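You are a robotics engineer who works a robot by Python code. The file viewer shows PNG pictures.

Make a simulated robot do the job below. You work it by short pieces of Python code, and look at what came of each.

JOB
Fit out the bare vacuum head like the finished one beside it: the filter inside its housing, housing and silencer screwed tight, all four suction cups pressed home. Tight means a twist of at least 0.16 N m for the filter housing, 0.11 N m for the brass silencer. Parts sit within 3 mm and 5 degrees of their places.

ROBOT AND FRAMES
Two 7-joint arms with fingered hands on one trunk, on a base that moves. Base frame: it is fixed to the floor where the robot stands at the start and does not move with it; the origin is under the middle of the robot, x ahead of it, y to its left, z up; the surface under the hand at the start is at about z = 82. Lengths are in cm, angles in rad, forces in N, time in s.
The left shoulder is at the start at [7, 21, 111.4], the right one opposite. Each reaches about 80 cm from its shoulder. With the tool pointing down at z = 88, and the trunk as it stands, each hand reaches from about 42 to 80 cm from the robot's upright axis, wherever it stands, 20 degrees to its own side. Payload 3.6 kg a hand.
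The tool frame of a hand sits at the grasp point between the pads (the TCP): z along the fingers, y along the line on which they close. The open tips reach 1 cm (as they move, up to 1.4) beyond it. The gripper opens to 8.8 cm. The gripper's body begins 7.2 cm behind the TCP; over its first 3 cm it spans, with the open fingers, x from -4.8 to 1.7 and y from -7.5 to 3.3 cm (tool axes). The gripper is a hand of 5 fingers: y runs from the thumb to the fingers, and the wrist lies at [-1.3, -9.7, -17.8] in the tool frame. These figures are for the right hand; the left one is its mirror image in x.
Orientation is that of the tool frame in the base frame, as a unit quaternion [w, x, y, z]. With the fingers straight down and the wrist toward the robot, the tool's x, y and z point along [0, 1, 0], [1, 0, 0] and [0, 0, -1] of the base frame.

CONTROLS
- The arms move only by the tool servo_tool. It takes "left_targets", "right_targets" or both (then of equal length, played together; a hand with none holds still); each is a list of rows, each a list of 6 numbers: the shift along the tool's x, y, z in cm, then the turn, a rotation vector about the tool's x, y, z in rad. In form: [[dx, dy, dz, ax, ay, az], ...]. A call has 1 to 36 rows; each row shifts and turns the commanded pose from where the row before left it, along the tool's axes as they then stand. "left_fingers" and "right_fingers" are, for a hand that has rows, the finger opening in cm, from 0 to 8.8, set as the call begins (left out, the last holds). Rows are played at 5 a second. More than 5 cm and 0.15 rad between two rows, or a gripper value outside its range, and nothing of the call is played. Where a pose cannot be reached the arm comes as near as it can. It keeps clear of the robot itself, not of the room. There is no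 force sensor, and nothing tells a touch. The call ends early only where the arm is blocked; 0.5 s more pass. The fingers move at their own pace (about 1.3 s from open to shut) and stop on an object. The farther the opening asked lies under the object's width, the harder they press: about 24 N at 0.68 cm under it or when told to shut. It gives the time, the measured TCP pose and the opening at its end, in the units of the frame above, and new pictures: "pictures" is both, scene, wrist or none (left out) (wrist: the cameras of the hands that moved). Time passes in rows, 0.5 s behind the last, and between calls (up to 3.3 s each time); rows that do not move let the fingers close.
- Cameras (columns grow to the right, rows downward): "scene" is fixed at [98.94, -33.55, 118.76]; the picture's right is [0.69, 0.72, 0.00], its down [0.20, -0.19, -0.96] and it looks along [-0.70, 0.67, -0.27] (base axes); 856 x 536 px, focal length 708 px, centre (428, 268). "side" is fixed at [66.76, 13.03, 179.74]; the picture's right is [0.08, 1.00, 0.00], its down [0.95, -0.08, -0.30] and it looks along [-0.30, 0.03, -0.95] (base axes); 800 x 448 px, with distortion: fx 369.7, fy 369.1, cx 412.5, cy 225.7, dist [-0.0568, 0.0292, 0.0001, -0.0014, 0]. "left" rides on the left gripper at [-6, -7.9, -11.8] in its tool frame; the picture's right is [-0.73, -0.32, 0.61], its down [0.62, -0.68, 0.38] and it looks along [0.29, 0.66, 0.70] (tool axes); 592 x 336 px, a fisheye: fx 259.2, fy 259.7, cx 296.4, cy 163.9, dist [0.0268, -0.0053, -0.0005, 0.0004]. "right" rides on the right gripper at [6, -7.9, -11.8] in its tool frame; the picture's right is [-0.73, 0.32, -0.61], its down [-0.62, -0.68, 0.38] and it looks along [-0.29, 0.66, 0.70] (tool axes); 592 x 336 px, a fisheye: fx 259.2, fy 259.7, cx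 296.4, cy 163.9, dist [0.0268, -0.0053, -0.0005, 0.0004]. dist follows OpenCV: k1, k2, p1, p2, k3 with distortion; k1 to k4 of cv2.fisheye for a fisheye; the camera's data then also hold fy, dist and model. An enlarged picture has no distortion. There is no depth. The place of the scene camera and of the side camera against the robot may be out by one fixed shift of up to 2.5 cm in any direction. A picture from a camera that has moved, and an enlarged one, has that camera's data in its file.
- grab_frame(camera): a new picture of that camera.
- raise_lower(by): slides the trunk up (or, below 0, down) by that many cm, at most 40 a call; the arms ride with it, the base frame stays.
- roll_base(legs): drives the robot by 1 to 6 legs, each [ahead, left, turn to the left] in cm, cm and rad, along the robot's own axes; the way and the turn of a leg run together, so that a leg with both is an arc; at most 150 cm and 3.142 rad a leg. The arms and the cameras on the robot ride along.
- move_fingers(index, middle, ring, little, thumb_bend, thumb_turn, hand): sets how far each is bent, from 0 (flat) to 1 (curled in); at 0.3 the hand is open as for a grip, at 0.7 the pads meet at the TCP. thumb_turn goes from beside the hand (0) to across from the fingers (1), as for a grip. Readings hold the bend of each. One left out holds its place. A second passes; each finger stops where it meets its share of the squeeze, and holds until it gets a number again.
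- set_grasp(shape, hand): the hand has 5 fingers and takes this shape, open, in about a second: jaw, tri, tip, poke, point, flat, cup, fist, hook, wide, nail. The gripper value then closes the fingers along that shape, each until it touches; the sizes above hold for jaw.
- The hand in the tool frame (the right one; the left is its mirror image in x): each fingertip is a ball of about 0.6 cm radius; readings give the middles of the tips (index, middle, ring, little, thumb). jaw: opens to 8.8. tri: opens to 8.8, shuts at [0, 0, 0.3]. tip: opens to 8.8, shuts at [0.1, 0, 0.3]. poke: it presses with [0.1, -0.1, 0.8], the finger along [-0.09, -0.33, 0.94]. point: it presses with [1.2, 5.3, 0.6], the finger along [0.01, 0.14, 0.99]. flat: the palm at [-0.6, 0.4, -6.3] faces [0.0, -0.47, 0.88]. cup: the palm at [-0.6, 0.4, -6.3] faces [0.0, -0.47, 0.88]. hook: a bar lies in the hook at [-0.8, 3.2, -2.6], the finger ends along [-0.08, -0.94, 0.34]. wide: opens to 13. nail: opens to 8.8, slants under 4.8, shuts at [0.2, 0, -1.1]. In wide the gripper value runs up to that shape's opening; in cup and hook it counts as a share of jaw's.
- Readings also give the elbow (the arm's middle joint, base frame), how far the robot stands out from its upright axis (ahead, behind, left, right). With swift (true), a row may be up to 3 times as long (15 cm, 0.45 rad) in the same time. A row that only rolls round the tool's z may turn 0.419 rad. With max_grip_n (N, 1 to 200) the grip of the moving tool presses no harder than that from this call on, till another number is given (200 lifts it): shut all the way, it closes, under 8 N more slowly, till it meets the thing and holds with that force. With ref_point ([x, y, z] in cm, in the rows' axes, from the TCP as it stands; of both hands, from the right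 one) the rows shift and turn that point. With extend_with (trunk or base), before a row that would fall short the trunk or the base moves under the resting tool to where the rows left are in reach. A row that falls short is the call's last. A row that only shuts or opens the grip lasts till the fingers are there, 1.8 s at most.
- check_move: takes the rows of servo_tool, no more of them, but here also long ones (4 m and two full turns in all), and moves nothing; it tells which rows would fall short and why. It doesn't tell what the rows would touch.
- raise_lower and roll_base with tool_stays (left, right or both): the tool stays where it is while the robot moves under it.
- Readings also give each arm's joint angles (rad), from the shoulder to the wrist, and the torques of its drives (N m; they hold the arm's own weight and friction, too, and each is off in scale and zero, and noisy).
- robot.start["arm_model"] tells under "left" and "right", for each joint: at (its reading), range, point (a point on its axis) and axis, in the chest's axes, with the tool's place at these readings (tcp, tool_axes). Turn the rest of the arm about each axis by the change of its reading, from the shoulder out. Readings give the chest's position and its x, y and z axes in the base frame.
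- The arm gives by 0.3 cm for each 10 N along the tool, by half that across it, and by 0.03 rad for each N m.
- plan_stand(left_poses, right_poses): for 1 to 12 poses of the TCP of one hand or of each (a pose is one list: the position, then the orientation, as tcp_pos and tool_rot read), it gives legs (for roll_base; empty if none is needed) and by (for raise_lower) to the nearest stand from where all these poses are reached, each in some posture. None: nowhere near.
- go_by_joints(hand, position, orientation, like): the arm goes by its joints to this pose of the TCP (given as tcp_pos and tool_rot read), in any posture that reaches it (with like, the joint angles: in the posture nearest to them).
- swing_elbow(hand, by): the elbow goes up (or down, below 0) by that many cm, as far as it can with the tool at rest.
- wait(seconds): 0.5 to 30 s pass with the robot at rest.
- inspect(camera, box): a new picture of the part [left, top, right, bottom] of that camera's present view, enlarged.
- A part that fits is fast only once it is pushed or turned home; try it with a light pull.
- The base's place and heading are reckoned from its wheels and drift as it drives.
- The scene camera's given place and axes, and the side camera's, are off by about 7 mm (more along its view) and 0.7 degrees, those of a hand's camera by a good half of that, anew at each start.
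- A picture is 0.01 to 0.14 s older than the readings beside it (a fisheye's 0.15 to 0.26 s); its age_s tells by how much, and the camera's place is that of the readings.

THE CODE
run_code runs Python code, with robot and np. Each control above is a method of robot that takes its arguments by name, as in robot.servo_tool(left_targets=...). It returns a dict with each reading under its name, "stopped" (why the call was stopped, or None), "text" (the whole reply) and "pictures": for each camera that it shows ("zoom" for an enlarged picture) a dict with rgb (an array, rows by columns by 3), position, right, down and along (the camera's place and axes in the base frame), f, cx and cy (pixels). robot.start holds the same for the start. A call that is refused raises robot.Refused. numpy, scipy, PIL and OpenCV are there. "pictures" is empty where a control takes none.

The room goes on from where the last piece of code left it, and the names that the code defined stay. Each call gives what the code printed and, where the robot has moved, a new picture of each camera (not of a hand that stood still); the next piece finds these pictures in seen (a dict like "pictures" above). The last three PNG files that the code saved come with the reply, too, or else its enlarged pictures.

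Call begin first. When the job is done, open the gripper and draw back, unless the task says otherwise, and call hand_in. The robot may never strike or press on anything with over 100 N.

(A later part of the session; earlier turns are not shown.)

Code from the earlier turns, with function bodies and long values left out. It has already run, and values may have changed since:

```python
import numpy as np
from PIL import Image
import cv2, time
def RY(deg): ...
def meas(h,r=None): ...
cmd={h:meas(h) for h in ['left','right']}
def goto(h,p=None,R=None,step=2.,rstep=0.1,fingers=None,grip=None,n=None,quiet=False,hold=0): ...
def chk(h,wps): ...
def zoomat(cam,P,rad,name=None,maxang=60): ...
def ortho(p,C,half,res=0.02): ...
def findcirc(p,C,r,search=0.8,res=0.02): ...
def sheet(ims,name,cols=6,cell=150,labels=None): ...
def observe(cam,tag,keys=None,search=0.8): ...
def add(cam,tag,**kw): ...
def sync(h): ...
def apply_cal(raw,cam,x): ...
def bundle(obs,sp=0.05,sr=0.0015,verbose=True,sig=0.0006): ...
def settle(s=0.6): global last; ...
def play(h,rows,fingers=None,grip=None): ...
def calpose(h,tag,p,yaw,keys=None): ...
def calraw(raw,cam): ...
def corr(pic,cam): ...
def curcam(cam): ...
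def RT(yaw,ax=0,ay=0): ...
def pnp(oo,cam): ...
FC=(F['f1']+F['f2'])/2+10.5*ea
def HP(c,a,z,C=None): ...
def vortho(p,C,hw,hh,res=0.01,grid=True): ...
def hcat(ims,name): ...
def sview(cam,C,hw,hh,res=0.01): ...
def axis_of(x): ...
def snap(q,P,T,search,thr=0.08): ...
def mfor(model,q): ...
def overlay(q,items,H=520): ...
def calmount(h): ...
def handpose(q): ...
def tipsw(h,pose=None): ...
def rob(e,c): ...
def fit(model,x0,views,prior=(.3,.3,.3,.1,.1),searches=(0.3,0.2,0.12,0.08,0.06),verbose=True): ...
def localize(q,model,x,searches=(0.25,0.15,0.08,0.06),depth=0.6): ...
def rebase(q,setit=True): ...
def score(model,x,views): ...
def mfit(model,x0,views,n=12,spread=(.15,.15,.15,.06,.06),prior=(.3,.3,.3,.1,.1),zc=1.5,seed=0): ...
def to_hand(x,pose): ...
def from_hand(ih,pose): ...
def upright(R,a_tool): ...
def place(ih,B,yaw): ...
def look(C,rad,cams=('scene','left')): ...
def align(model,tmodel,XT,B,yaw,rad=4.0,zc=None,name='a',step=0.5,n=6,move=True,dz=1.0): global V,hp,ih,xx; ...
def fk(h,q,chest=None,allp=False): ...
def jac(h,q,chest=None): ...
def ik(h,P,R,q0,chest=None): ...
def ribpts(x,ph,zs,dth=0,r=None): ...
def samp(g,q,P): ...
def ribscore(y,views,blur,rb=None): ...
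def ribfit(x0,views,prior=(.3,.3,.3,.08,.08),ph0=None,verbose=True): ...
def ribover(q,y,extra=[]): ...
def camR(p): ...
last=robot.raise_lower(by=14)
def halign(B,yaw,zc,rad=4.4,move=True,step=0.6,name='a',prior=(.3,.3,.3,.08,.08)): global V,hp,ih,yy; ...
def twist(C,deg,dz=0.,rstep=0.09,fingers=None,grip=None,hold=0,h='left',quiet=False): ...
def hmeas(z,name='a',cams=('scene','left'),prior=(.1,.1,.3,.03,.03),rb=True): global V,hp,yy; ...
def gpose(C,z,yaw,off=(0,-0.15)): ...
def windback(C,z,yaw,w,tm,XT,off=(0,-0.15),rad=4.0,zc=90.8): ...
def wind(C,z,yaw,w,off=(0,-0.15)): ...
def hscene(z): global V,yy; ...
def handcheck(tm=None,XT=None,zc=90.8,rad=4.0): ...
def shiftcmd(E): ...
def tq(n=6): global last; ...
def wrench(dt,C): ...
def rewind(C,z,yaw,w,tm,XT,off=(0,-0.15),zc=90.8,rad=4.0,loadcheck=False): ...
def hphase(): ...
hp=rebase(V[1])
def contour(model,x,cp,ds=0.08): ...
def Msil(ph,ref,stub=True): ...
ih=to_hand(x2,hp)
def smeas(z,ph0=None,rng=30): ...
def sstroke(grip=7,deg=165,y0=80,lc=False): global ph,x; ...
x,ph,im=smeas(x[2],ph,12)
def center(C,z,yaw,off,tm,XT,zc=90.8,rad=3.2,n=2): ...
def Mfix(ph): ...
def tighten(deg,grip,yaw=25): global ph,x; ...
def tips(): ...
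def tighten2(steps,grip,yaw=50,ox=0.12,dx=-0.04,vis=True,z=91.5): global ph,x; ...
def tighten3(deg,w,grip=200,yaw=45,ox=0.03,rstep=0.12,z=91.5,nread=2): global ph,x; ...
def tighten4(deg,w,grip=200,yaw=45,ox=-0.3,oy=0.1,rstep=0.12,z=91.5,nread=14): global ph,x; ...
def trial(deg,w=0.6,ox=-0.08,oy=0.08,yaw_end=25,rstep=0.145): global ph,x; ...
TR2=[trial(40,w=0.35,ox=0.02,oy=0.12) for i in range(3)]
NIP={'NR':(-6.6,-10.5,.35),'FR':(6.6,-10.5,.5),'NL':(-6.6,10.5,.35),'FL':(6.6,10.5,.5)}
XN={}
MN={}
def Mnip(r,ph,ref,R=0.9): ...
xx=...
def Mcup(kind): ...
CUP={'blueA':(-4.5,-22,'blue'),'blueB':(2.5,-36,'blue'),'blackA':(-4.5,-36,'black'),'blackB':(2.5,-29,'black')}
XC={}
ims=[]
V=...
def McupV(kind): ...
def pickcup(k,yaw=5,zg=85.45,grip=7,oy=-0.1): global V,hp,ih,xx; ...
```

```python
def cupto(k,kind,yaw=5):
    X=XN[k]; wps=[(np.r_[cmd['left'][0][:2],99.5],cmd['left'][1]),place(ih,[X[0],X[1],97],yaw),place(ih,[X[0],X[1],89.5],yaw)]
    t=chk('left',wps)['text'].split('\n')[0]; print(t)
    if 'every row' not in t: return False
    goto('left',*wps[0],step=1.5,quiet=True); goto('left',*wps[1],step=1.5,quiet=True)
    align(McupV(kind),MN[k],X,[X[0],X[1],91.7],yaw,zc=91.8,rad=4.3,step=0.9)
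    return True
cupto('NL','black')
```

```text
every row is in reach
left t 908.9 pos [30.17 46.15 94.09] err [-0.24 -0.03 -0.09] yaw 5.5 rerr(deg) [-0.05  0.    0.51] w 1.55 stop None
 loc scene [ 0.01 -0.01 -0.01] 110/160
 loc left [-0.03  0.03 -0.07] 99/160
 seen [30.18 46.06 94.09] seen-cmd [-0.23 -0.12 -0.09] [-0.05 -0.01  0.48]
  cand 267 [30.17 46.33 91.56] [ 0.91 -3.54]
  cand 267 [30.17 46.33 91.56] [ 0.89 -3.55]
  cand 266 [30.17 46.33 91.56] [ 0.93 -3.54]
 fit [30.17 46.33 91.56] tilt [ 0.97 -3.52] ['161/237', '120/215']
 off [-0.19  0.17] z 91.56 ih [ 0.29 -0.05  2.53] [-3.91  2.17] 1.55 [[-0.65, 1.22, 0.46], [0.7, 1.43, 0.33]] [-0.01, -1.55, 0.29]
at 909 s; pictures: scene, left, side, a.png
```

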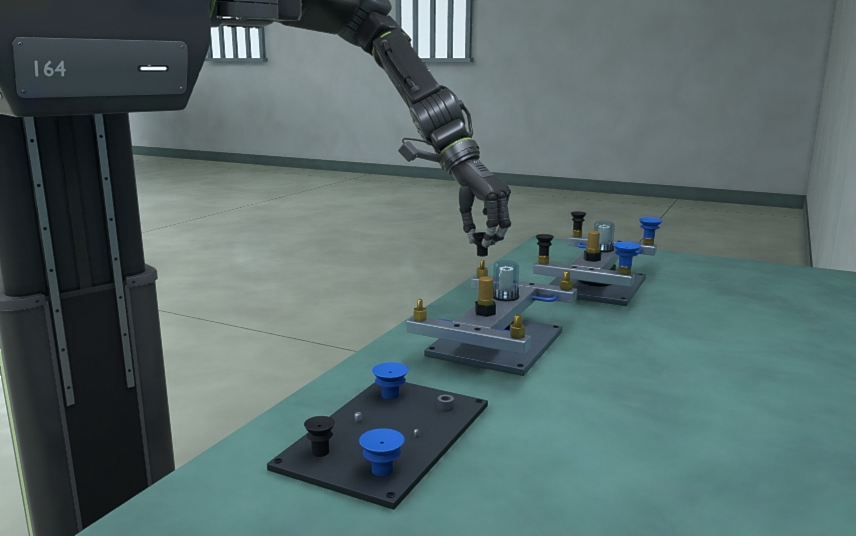

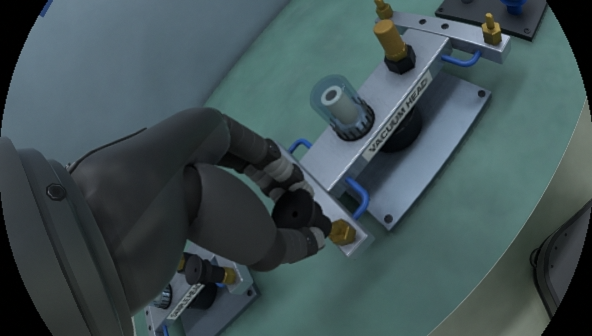

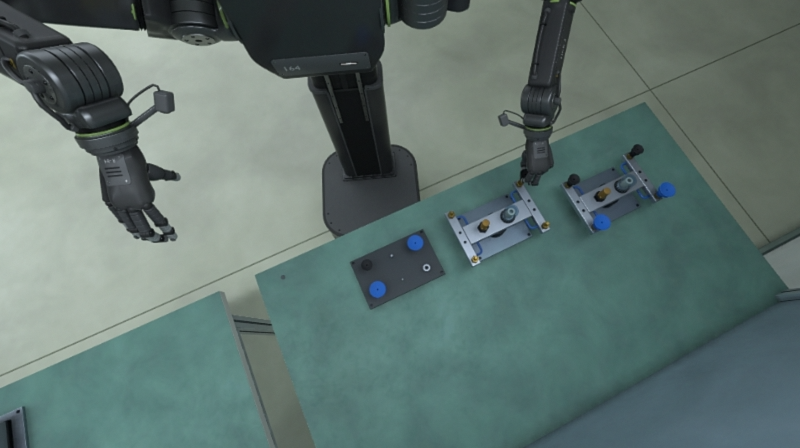

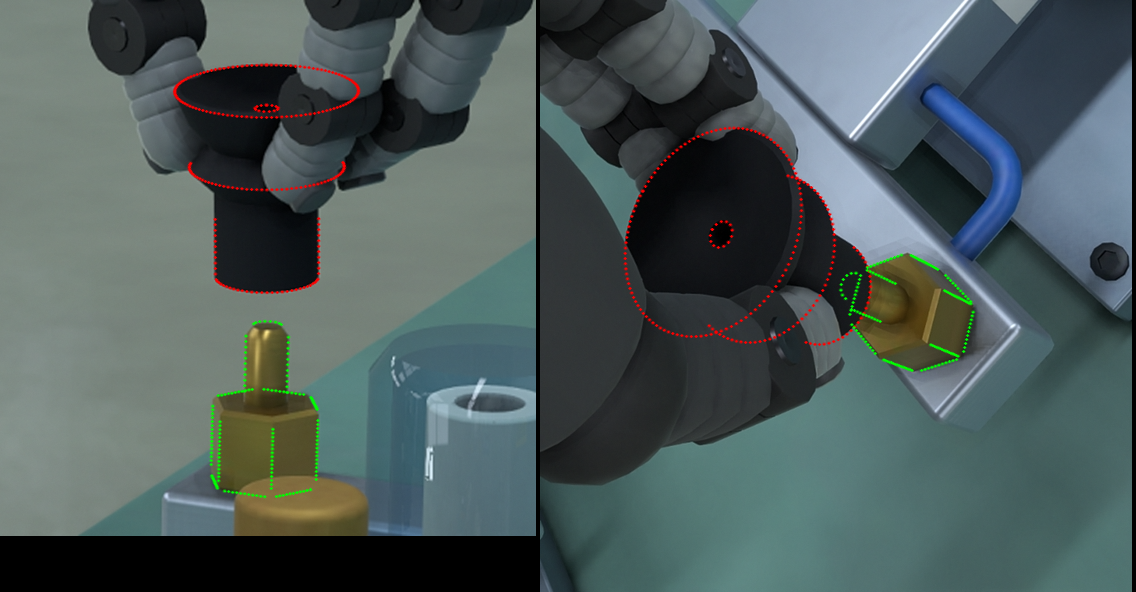

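```python
def cupfine(k,kind,yaw=5,z=91.05):
    X=XN[k]
    for i in range(4):
        align(McupV(kind),MN[k],X,[X[0],X[1],z],yaw,zc=91.4,rad=3.9,step=0.3,n=4)
        if np.linalg.norm(xx[:2]-X[:2])<0.075 and np.linalg.norm(xx[3:])<0.035: return True
    return False
print(cupfine('NL','black'))
```

```text
left t 910.3 pos [30.21 46.05 93.65] err [-0.11  0.    0.06] yaw 5.1 rerr(deg) [0.   0.15 0.02] w 1.44 stop None
 loc scene [ 0.   -0.01 -0.02] 116/160
 loc left [-0.04  0.08 -0.06] 95/160
 seen [30.3  46.12 93.45] seen-cmd [-0.02  0.07 -0.14] [-0.19  0.16 -0.02]
  cand 269 [30.25 46.09 91.01] [0.42 2.89]
  cand 268 [30.25 46.09 91.01] [0.43 2.89]
  cand 268 [30.25 46.09 91.01] [0.42 2.9 ]
 fit [30.25 46.09 91.01] tilt [0.41 2.9 ] ['152/237', '116/215']
 off [-0.11 -0.08] z 91.01 ih [ 0.15 -0.14  2.44] [-1.24  2.66] 1.45 [[-0.65, 1.22, 0.46], [0.77, 1.31, 0.29]] [-0.02, -1.67, 0.3]
left t 911.9 pos [30.3  45.93 93.56] err [-0.1  -0.15  0.07] yaw 4.9 rerr(deg) [ 0.16 -0.04 -0.13] w 1.51 stop None
 loc scene [-0.   -0.01 -0.02] 116/160
 loc left [ 0.05  0.   -0.02] 95/160
 seen [30.31 46.04 93.61] seen-cmd [-0.08 -0.04  0.12] [ 0.14 -0.07 -0.13]
  cand 280 [30.35 46.24 91.09] [-0.16 -0.71]
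  cand 279 [30.35 46.24 91.08] [-0.13 -0.7 ]
  cand 278 [30.35 46.24 91.08] [-0.13 -0.71]
 fit [30.35 46.24 91.08] tilt [-0.09 -0.7 ] ['151/237', '129/215']
 off [-0.01  0.07] z 91.08 ih [ 0.25 -0.07  2.52] [-1.8   2.59] 1.5 [[-0.65, 1.22, 0.46], [0.8, 1.24, 0.3]] [-0.02, -1.67, 0.3]
left t 913.1 pos [30.19 45.97 93.57] err [-0.14 -0.03 -0.01] yaw 4.9 rerr(deg) [-0.01 -0.17 -0.13] w 1.5 stop None
 loc scene [ 0.   -0.01 -0.01] 115/160
 loc left [ 0.04  0.01 -0.01] 89/160
 seen [30.32 45.92 93.54] seen-cmd [-0.01 -0.07 -0.03] [ 0.07 -0.15 -0.11]
  cand 275 [30.35 46.09 91.05] [-0.27 -0.04]
  cand 274 [30.35 46.09 91.05] [-0.28 -0.03]
  cand 274 [30.35 46.09 91.05] [-0.26 -0.03]
 fit [30.35 46.09 91.05] tilt [-0.26 -0.03] ['148/237', '128/215']
 off [-0.01 -0.08] z 91.05 ih [ 0.24 -0.08  2.49] [-1.75  2.49] 1.5 [[-0.65, 1.22, 0.46], [0.8, 1.24, 0.3]] [-0.02, -1.67, 0.3]
left t 914.3 pos [30.38 46.04 93.65] err [0.03 0.04 0.1 ] yaw 4.9 rerr(deg) [-0.05 -0.28 -0.13] w 1.51 stop None
 loc scene [ 0.   -0.01 -0.02] 115/160
 loc left [ 0.05  0.03 -0.  ] 98/160
 seen [30.35 46.04 93.6 ] seen-cmd [0.01 0.03 0.05] [ 0.11 -0.23 -0.22]
  cand 278 [30.4  46.18 91.07] [0.03 0.09]
  cand 278 [30.4  46.18 91.08] [0.04 0.08]
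  cand 278 [30.4  46.18 91.07] [0.05 0.08]
 fit [30.4  46.18 91.07] tilt [0.06 0.08] ['151/237', '130/215']
 off [0.04 0.02] z 91.07 ih [ 0.21 -0.07  2.52] [-1.58  2.8 ] 1.5 [[-0.65, 1.22, 0.46], [0.8, 1.24, 0.3]] [-0.02, -1.67, 0.3]
True
at 915 s; pictures: scene, left, side, a.png
```

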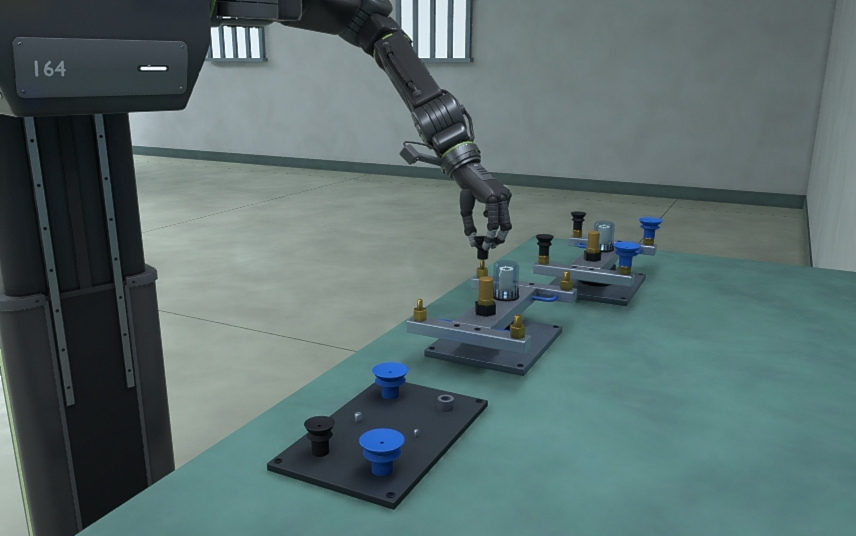

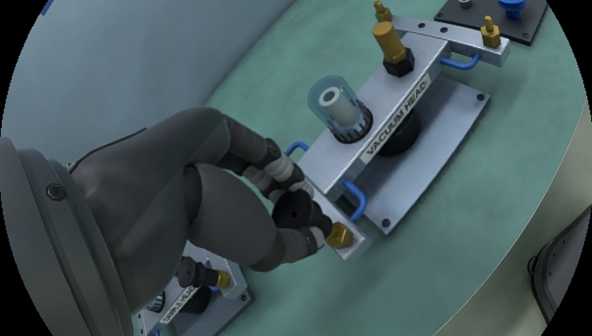

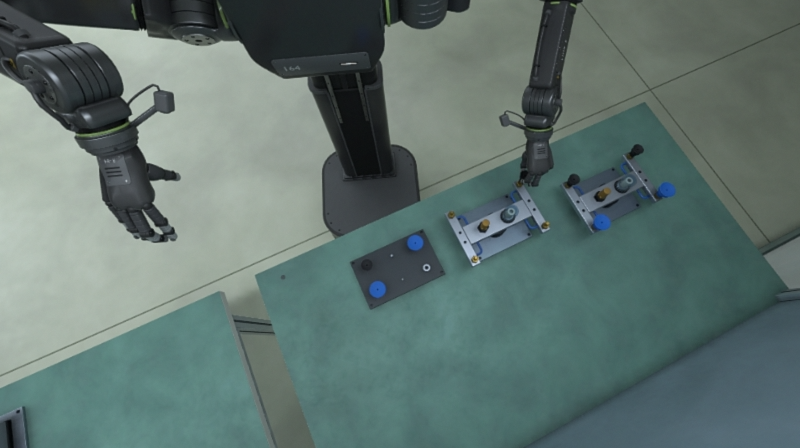

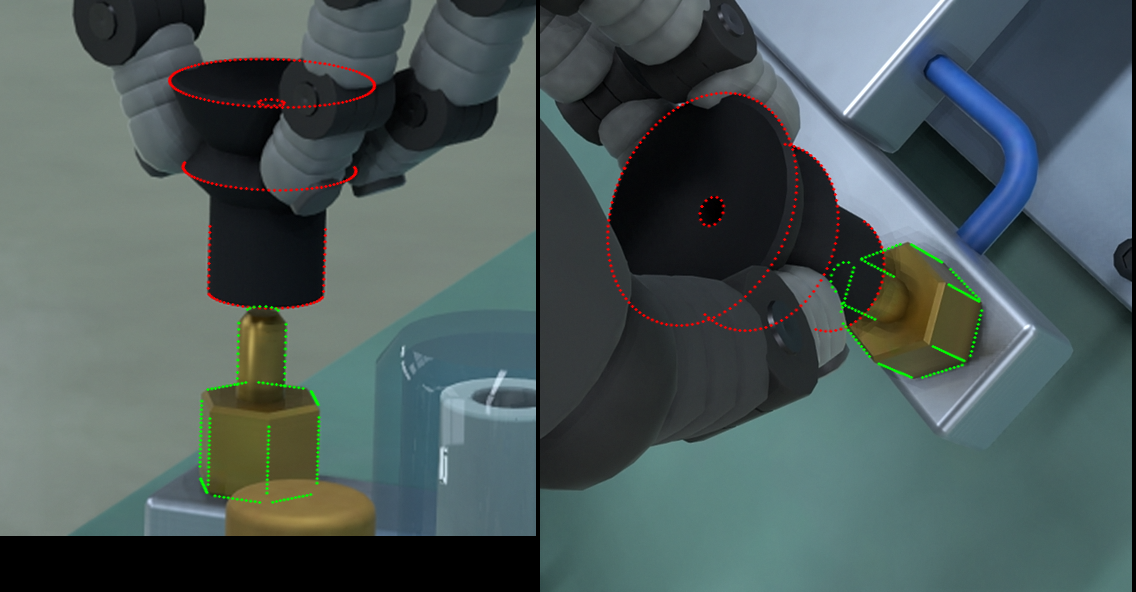

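```python
def cupdown(k,kind,dz,name='a',dxy=(0,0),step=0.2):
    global V,xx,hp,ih
    X=XN[k]; goto('left',cmd['left'][0]+[dxy[0],dxy[1],-dz],step=step,quiet=True); settle()
    V=look([X[0],X[1],91.0],3.9)
    for q in V: localize(q,MN[k][2:],X)
    hp=rebase(V[1],False); xx=mfit(McupV(kind),from_hand(ih,hp),V,n=6,spread=(.08,.08,.15,.03,.03)); ih=to_hand(xx,hp)
    print(' off',xx[:2]-X[:2],'z %.2f'%xx[2],'ih',ih[0],last['left_width'],tips()); wrench(tq(3)-T0,hp[0])
    hcat([overlay(q,[(McupV(kind),xx),(MN[k][2:],X)]) for q in V],name)
T0=tq(3)
cupdown('NL','black',0.75,'a',dxy=(-0.03,-0.01))
if np.linalg.norm(xx[3:])<0.08 and xx[2]<90.6: cupdown('NL','black',0.6,'b')
```

```text
loc scene [ 0.   -0.01 -0.02] 89/130
 loc left [ 0.06 -0.01  0.  ] 92/130
 seen [30.36 46.03 92.84] seen-cmd [ 0.04 -0.   -0.01] [-0.16  0.05  0.02]
  cand 253 [30.34 46.19 90.39] [-0.25 -1.27]
  cand 252 [30.35 46.19 90.39] [-0.3  -1.29]
  cand 252 [30.35 46.19 90.39] [-0.27 -1.28]
 fit [30.34 46.19 90.39] tilt [-0.2  -1.26] ['148/237', '111/215']
 off [-0.02  0.02] z 90.39 ih [ 0.24 -0.12  2.44] 1.56 [[-0.63, 1.26, 0.34], [0.71, 1.27, 0.33], [-0.07, -1.66, 0.28]]
 hand exerts F [ 1.17 -0.41 -2.73] M [0.045, 0.108, 0.051] sdMz 0.077
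 loc scene [ 0.   -0.01 -0.02] 90/130
 loc left [-0.   -0.01 -0.04] 87/130
 seen [30.36 45.91 92.44] seen-cmd [ 0.04 -0.12  0.19] [-0.06  0.19  0.34]
  cand 258 [30.36 46.19 90.03] [ 0.07 -2.89]
  cand 257 [30.36 46.19 90.03] [ 0.1  -2.87]
  cand 257 [30.36 46.19 90.03] [ 0.07 -2.87]
 fit [30.35 46.19 90.03] tilt [ 0.13 -2.85] ['162/237', '110/215']
 off [-0.01  0.02] z 90.03 ih [ 0.35 -0.09  2.4 ] 1.72 [[-0.7, 1.13, 0.3], [0.66, 1.27, 0.26], [0.03, -1.64, 0.2]]
 hand exerts F [ 1.5  -0.5  -8.56] M [0.06, 0.163, 0.05] sdMz 0.075
at 923 s; pictures: scene, left, side, a.png, b.png
```

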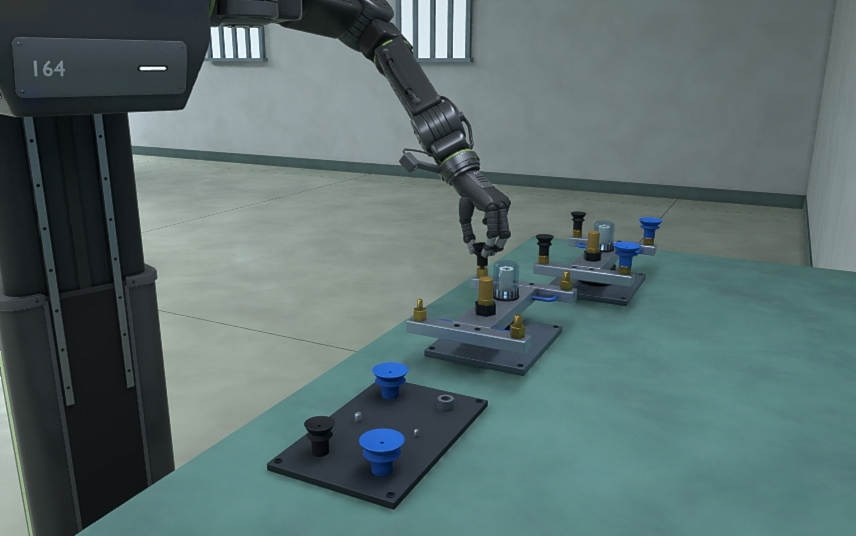

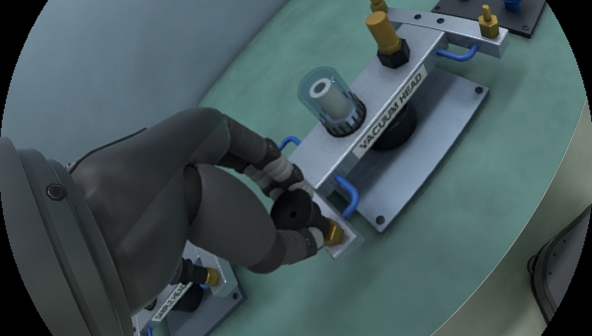

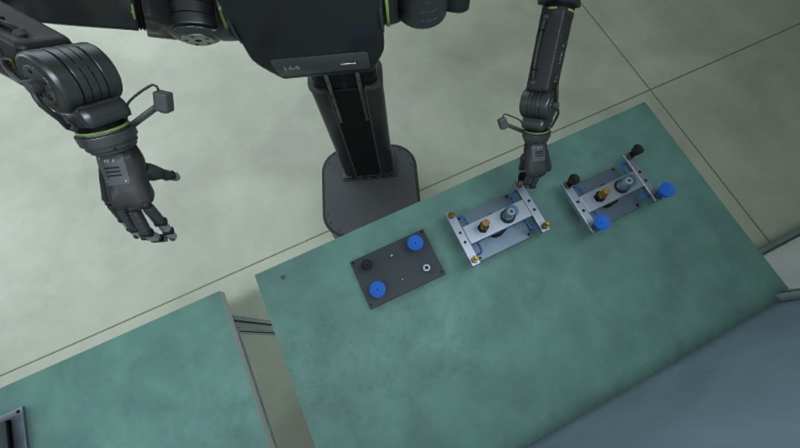

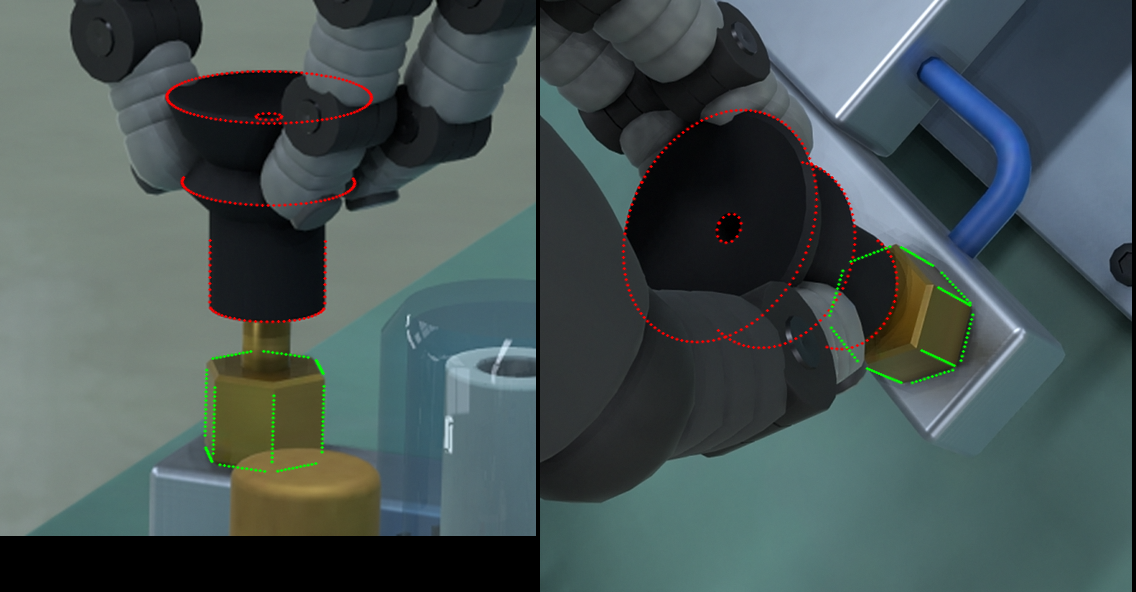

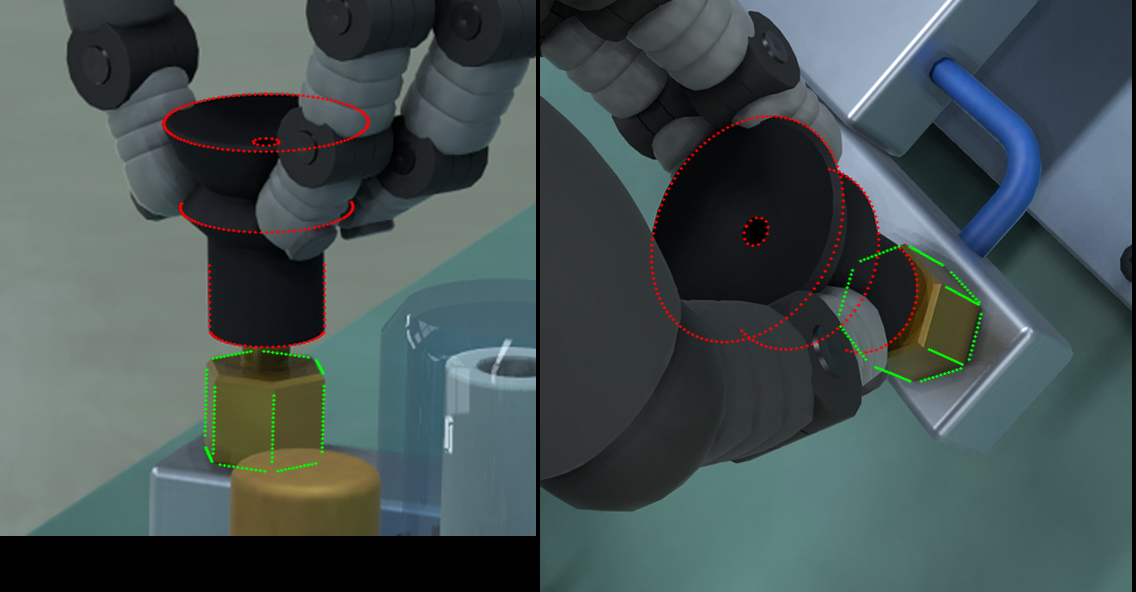

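```python
cupdown('NL','black',0.75,'a',dxy=(-0.02,0.13))
```

```text
loc scene [ 0.   -0.01 -0.07] 78/130
 loc left [-0.02  0.04 -0.05] 87/130
 seen [30.38 46.08 91.8 ] seen-cmd [ 0.07 -0.08  0.31] [-0.19  0.26  0.33]
  cand 236 [30.34 46.2  89.42] [1.   0.21]
  cand 235 [30.34 46.19 89.42] [1.29 0.42]
  cand 235 [30.34 46.2  89.42] [1.02 0.22]
 fit [30.34 46.19 89.41] tilt [1.19 0.35] ['128/237', '101/215']
 off [-0.02  0.02] z 89.41 ih [ 0.19 -0.13  2.38] 1.71 [[-0.84, 1.07, 0.29], [0.81, 1.28, 0.24], [-0.12, -1.6, 0.2]]
 hand exerts F [  3.33   0.66 -12.48] M [0.214, 0.227, 0.139] sdMz 0.077
at 926 s; pictures: scene, left, side, a.png
```

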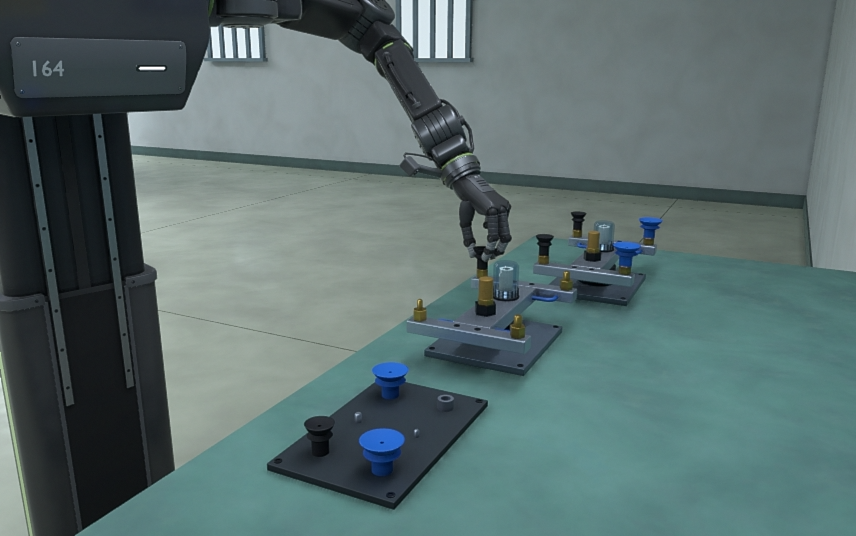

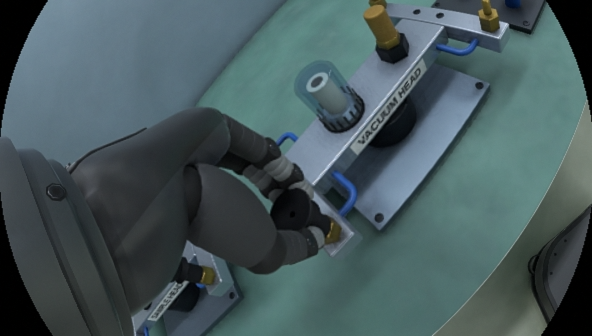

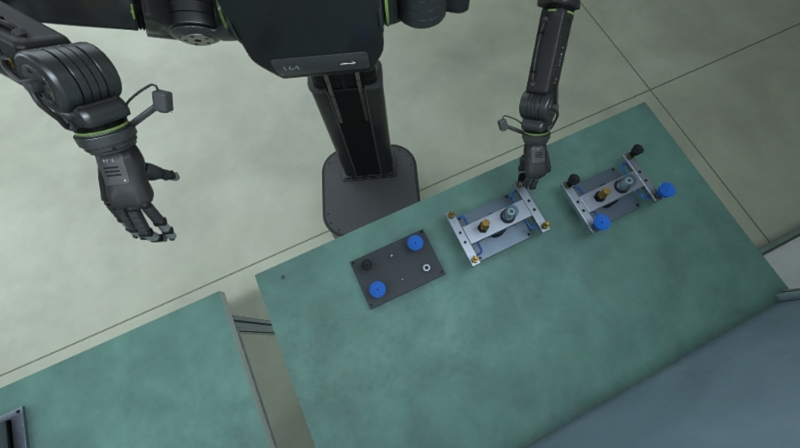

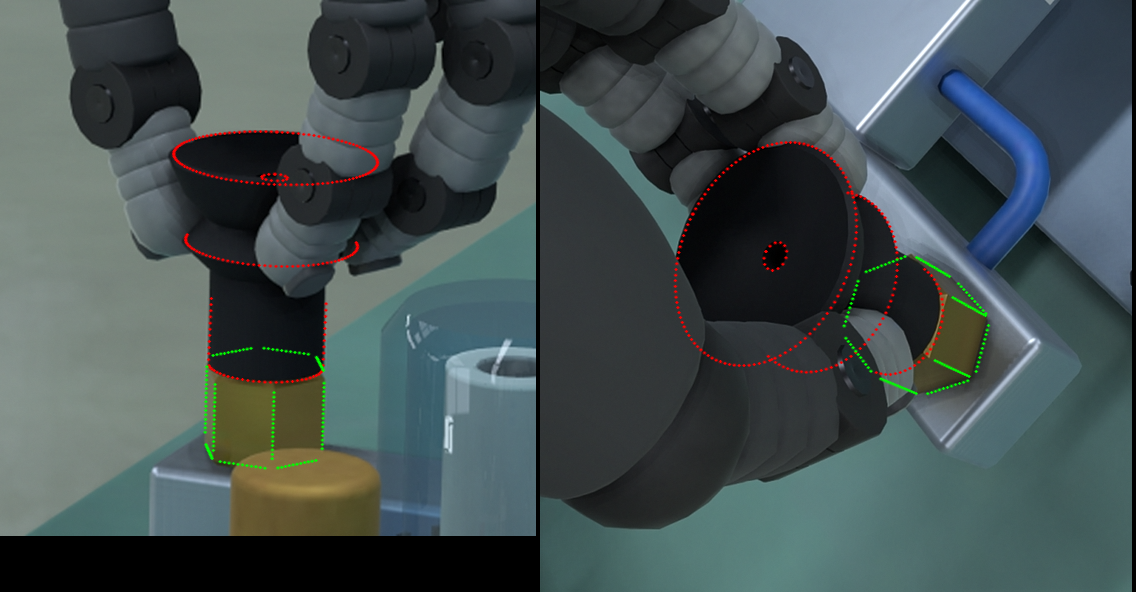

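```python
def cupz(k,kind,X=None):
    X=XN[k] if X is None else X
    q=zoomat('scene',[X[0],X[1],91.0],3.2); q['position']=q['position']+[0.01,-0.015,-0.015]
    x=fit(Mcup(kind),np.r_[X[:2],89.55,0,0],[q],prior=(.02,.02,.4,.04,.04)); return x,overlay(q,[(Mcup(kind),x)])
def load(): return wrench(tq(3)-T0,meas('left')[0])
goto('left',cmd['left'][0]+[0,0,-0.2],step=0.1,quiet=True); settle(); load(); cupz('NL','black')
for dz in (0.4,0.25,0.12):
    goto('left',cmd['left'][0]+[0,0,dz],step=0.15,quiet=True); settle(); w=load(); x1,i1=cupz('NL','black')
    if w[2]>2.5: break
goto('left',cmd['left'][0]+[0,0,-0.65],step=0.15,quiet=True); settle(); load()
goto('left',cmd['left'][0]+[0,0,0.35],step=0.15,quiet=True)
goto('left',fingers=4.6,hold=4,quiet=True)
goto('left',cmd['left'][0]+[0,0,7],RY(5),step=1.2); settle()
x2,i2=cupz('NL','black'); x3,i3=cupz(None,'black',np.r_[HP(-6.6,-10.5,89.5,FC),0,0]); hcat([i1,i2,i3],'a')
```

```text
hand exerts F [  2.66   0.11 -17.81] M [0.093, 0.268, 0.008] sdMz 0.076
 fit [30.37 46.17 89.47] tilt [ 0.19 -0.29] ['168/237']
 hand exerts F [ 3.33  0.19 -9.4 ] M [0.078, 0.284, 0.034] sdMz 0.075
 fit [30.37 46.17 89.47] tilt [ 0.2  -0.32] ['166/237']
 hand exerts F [ 2.59  0.95 -5.58] M [0.065, 0.282, 0.015] sdMz 0.075
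 fit [30.36 46.17 89.47] tilt [ 0.22 -0.12] ['160/237']
 hand exerts F [ 3.04  1.9  -3.94] M [0.105, 0.324, 0.046] sdMz 0.075
 fit [30.36 46.17 89.47] tilt [0.2  0.14] ['165/237']
 hand exerts F [  3.3    0.12 -16.26] M [0.163, 0.249, 0.097] sdMz 0.076
left t 946.6 pos [30.37 46.23 98.71] err [ 0.07  0.07 -0.06] yaw 5.3 rerr(deg) [-0.26  0.39  0.27] w 4.52 stop None
 fit [30.36 46.17 89.47] tilt [ 0.11 -0.14] ['229/237']
 fit [31.92 59.48 89.49] tilt [ 0.19 -0.3 ] ['223/237']
at 947 s; pictures: scene, left, side, a.png
```

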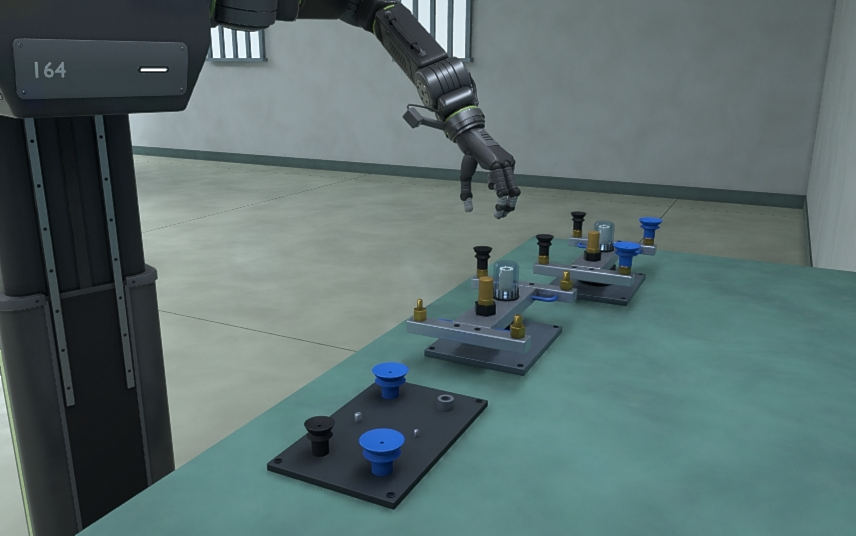

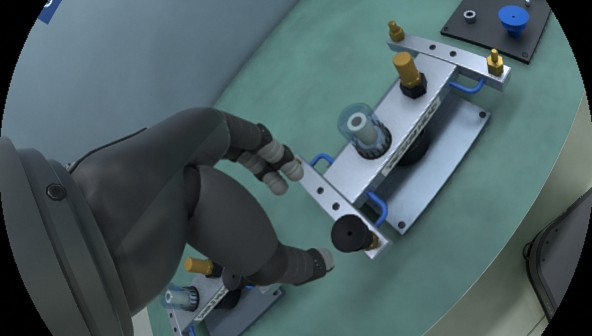

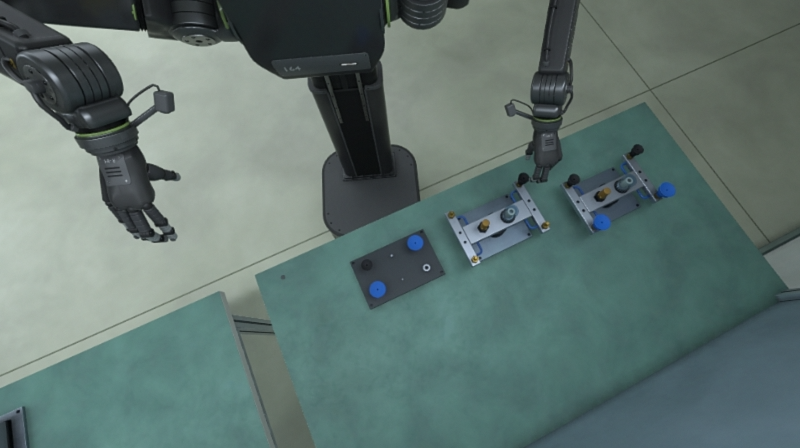

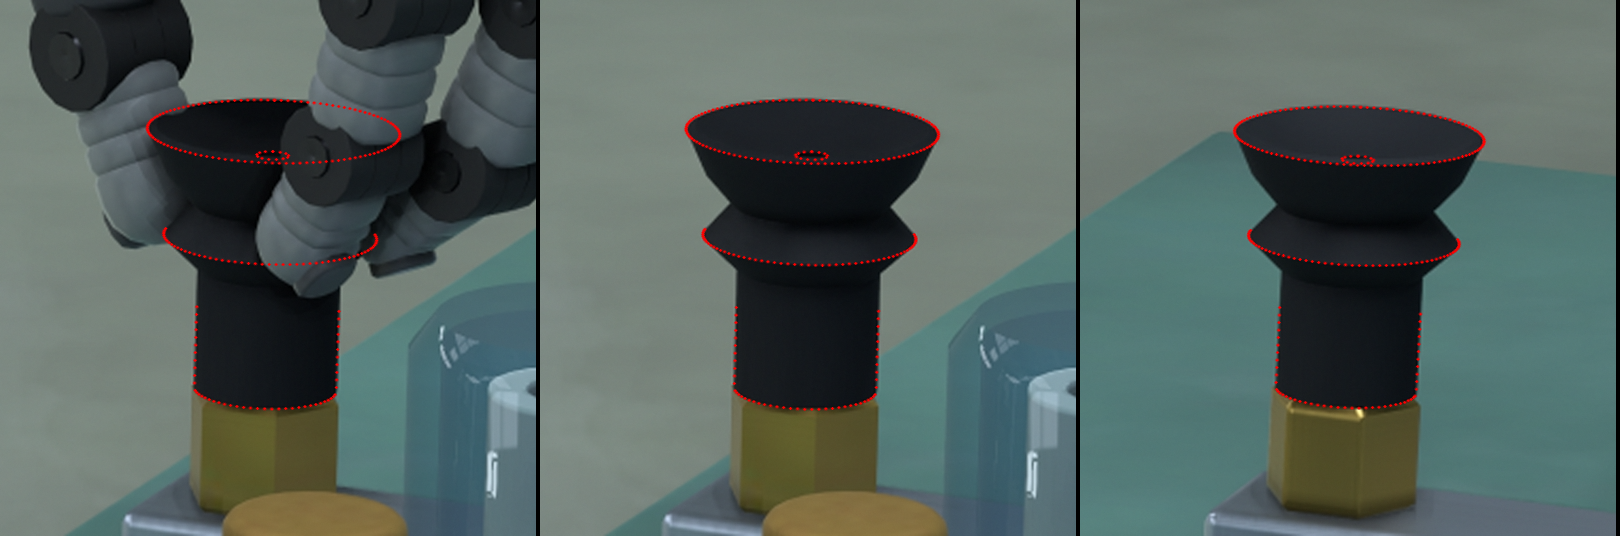

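```python
goto('left',[40,30,100],RY(5),step=2,quiet=True)
pickcup('blueA',zg=85.5)
```

```text
loc left [-0.05 -0.08  0.  ] 224/289
 seen [43.8  16.35 88.46] seen-cmd [ 0.32  0.01 -0.04] [-0.17  0.49  0.19]
 shift [ 0.32  0.01 -0.04] [-0.17  0.49  0.19]
 loc left [-0.09  0.01  0.04] 225/289
 seen [43.44 16.44 85.4 ] seen-cmd [-0.05  0.09 -0.1 ] [0.09 0.16 0.19]
 shift [-0.05  0.09 -0.1 ] [0.09 0.16 0.19]
 loc left [-0.06  0.04 -0.03] 221/289
 seen [43.47 16.29 85.47] seen-cmd [-0.02 -0.05 -0.03] [-0.18 -0.09  0.2 ]
 shift [-0.02 -0.05 -0.03] [-0.18 -0.09  0.2 ]
closed 2.88 [[-0.84, 1.89, 0.31], [0.67, 1.92, 0.31], [0.0, -2.15, 0.24]]
 fit [43.54 16.22 83.03] tilt [1.93 1.3 ] ['194/311', '169/289']
lifted 2.79 [[-0.85, 1.89, 0.34], [0.78, 1.88, 0.34], [0.0, -2.15, 0.24]]
 seen [43.49 16.22 89.63] seen-cmd [ 0.03 -0.07  0.16] [-0.03  0.03  0.12]
  cand 372 [43.57 16.22 87.08] [2.18 1.47]
  cand 371 [43.57 16.22 87.08] [2.17 1.45]
  cand 371 [43.57 16.22 87.08] [2.18 1.46]
 fit [43.57 16.22 87.08] tilt [2.16 1.45] ['218/311', '167/289']
(array([-0.  ,  0.07,  2.55]), array([ 0.02,  0.04, -1.  ]))
at 964 s; pictures: scene, left, side, a.png, b.png
```

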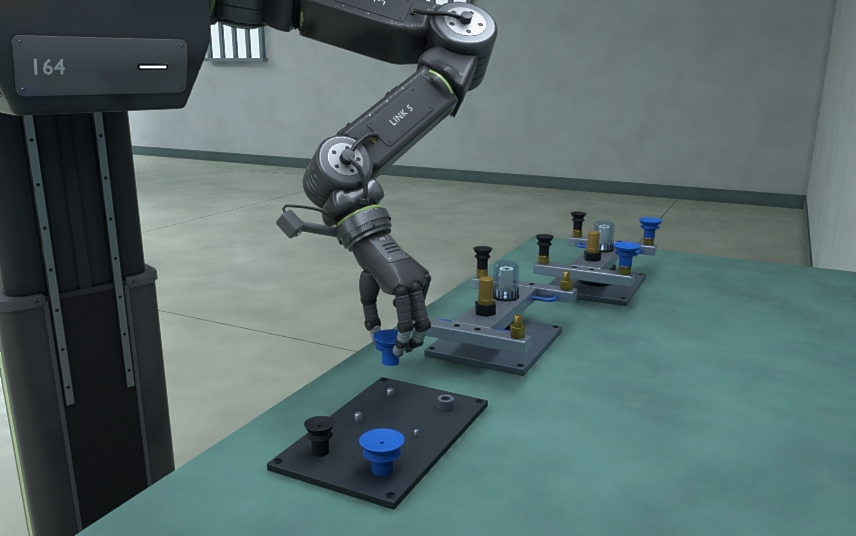

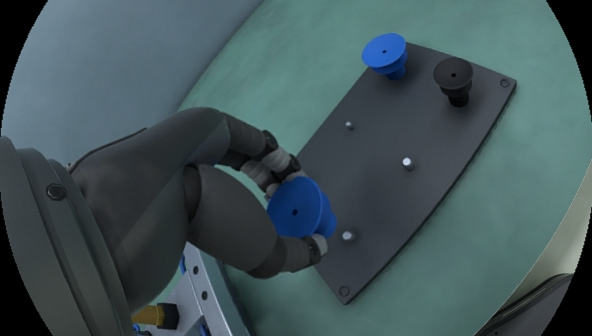

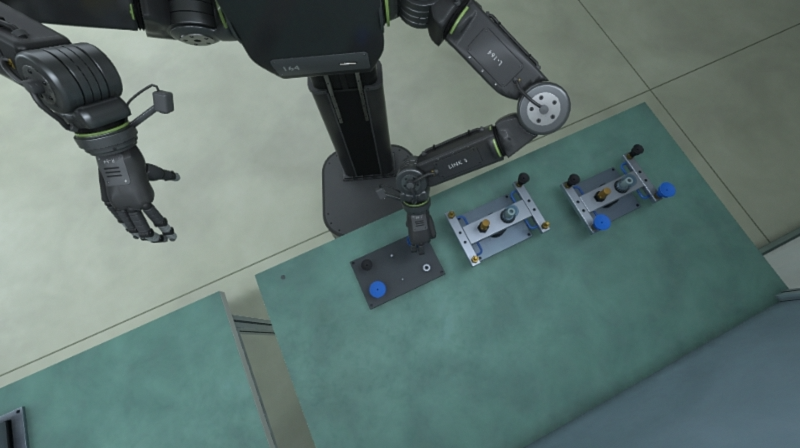

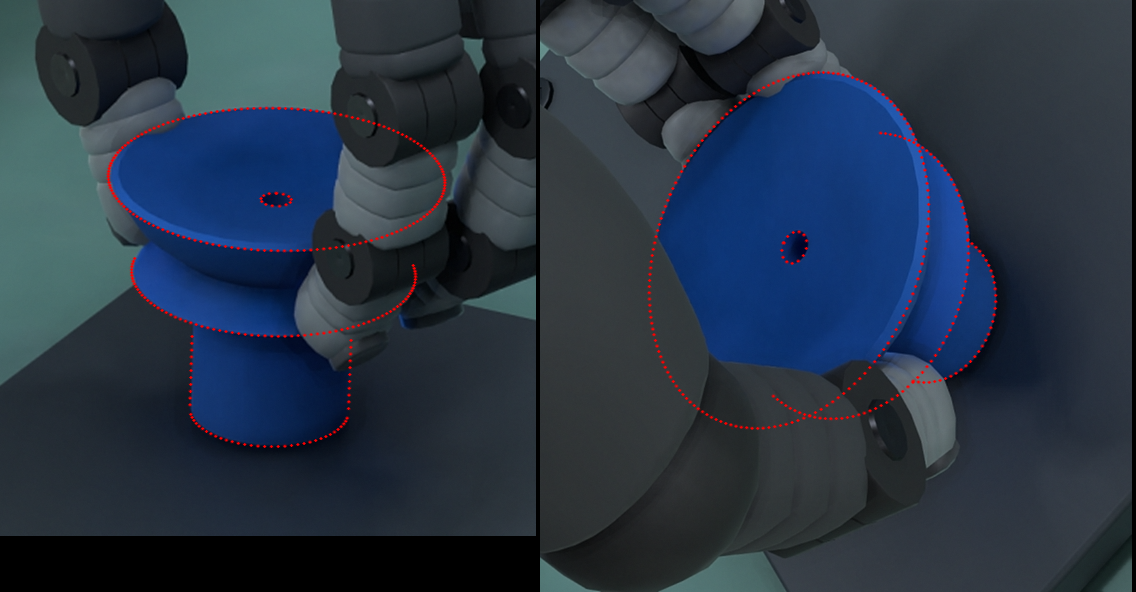

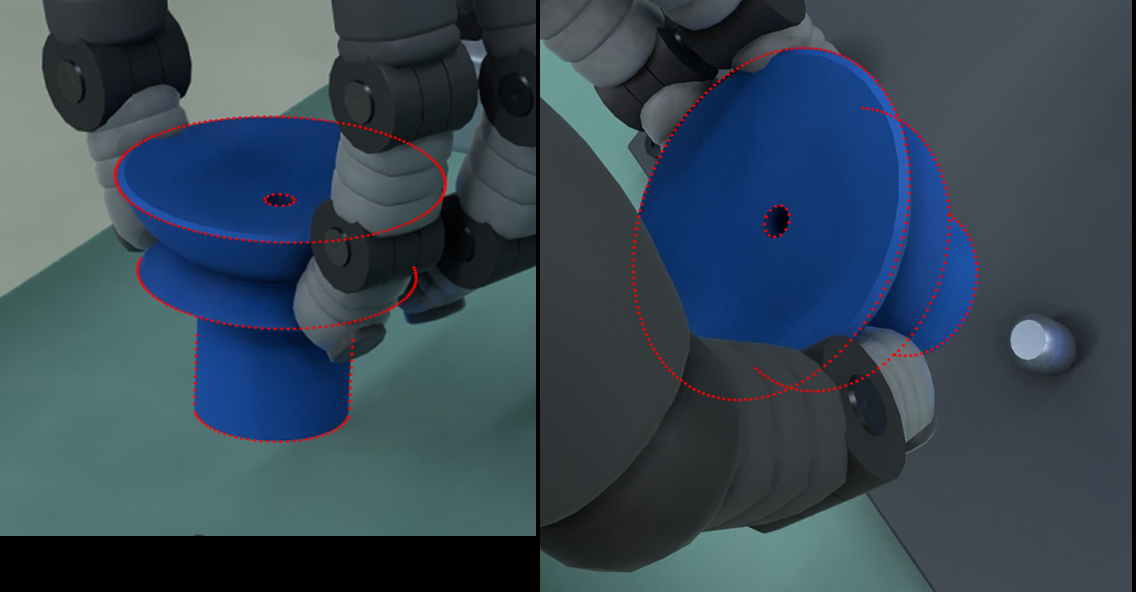

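```python
if cupto('FL','blue'): print(cupfine('FL','blue'))
```

```text
every row is in reach
left t 974.6 pos [42.72 50.57 94.25] err [ 0.12 -0.03  0.  ] yaw 5.0 rerr(deg) [ 0.25 -0.07  0.03] w 2.79 stop None
 loc scene [ 0.02 -0.   -0.02] 121/163
 loc left [-0.    0.04 -0.  ] 111/163
 seen [42.7  50.61 94.14] seen-cmd [ 0.1   0.02 -0.1 ] [ 0.18  0.02 -0.08]
  cand 369 [42.78 50.65 91.7 ] [ 0.15 -0.28]
  cand 368 [42.78 50.65 91.7 ] [ 0.15 -0.28]
  cand 368 [42.78 50.65 91.7 ] [ 0.15 -0.29]
 fit [42.78 50.65 91.7 ] tilt [ 0.14 -0.28] ['213/311', '161/289']
 off [ 0.01 -0.  ] z 91.70 ih [-0.02 -0.02  2.44] [0.92 2.43] 2.79 [[-0.7, 1.9, 0.32], [0.73, 1.88, 0.28]] [0.0, -2.15, 0.24]
left t 976.1 pos [42.59 50.53 93.49] err [-0.1 -0.1 -0. ] yaw 4.9 rerr(deg) [-0.04 -0.2  -0.06] w 2.8 stop None
 loc scene [ 0.02  0.01 -0.02] 123/163
 loc left [ 0.01 -0.01 -0.01] 93/163
 seen [42.72 50.61 93.46] seen-cmd [ 0.03 -0.02 -0.03] [-0.08 -0.26 -0.07]
  cand 366 [42.77 50.64 91.07] [-0.06 -0.57]
  cand 365 [42.77 50.64 91.07] [-0.07 -0.58]
  cand 365 [42.77 50.64 91.07] [-0.07 -0.57]
 fit [42.77 50.64 91.07] tilt [-0.06 -0.58] ['224/311', '152/289']
 off [-0.01 -0.02] z 91.07 ih [-0.01 -0.06  2.39] [0.25 2.57] 2.78 [[-0.85, 1.82, 0.33], [0.91, 1.77, 0.34]] [0.0, -2.15, 0.24]
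True
at 977 s; pictures: scene, left, side, a.png
```

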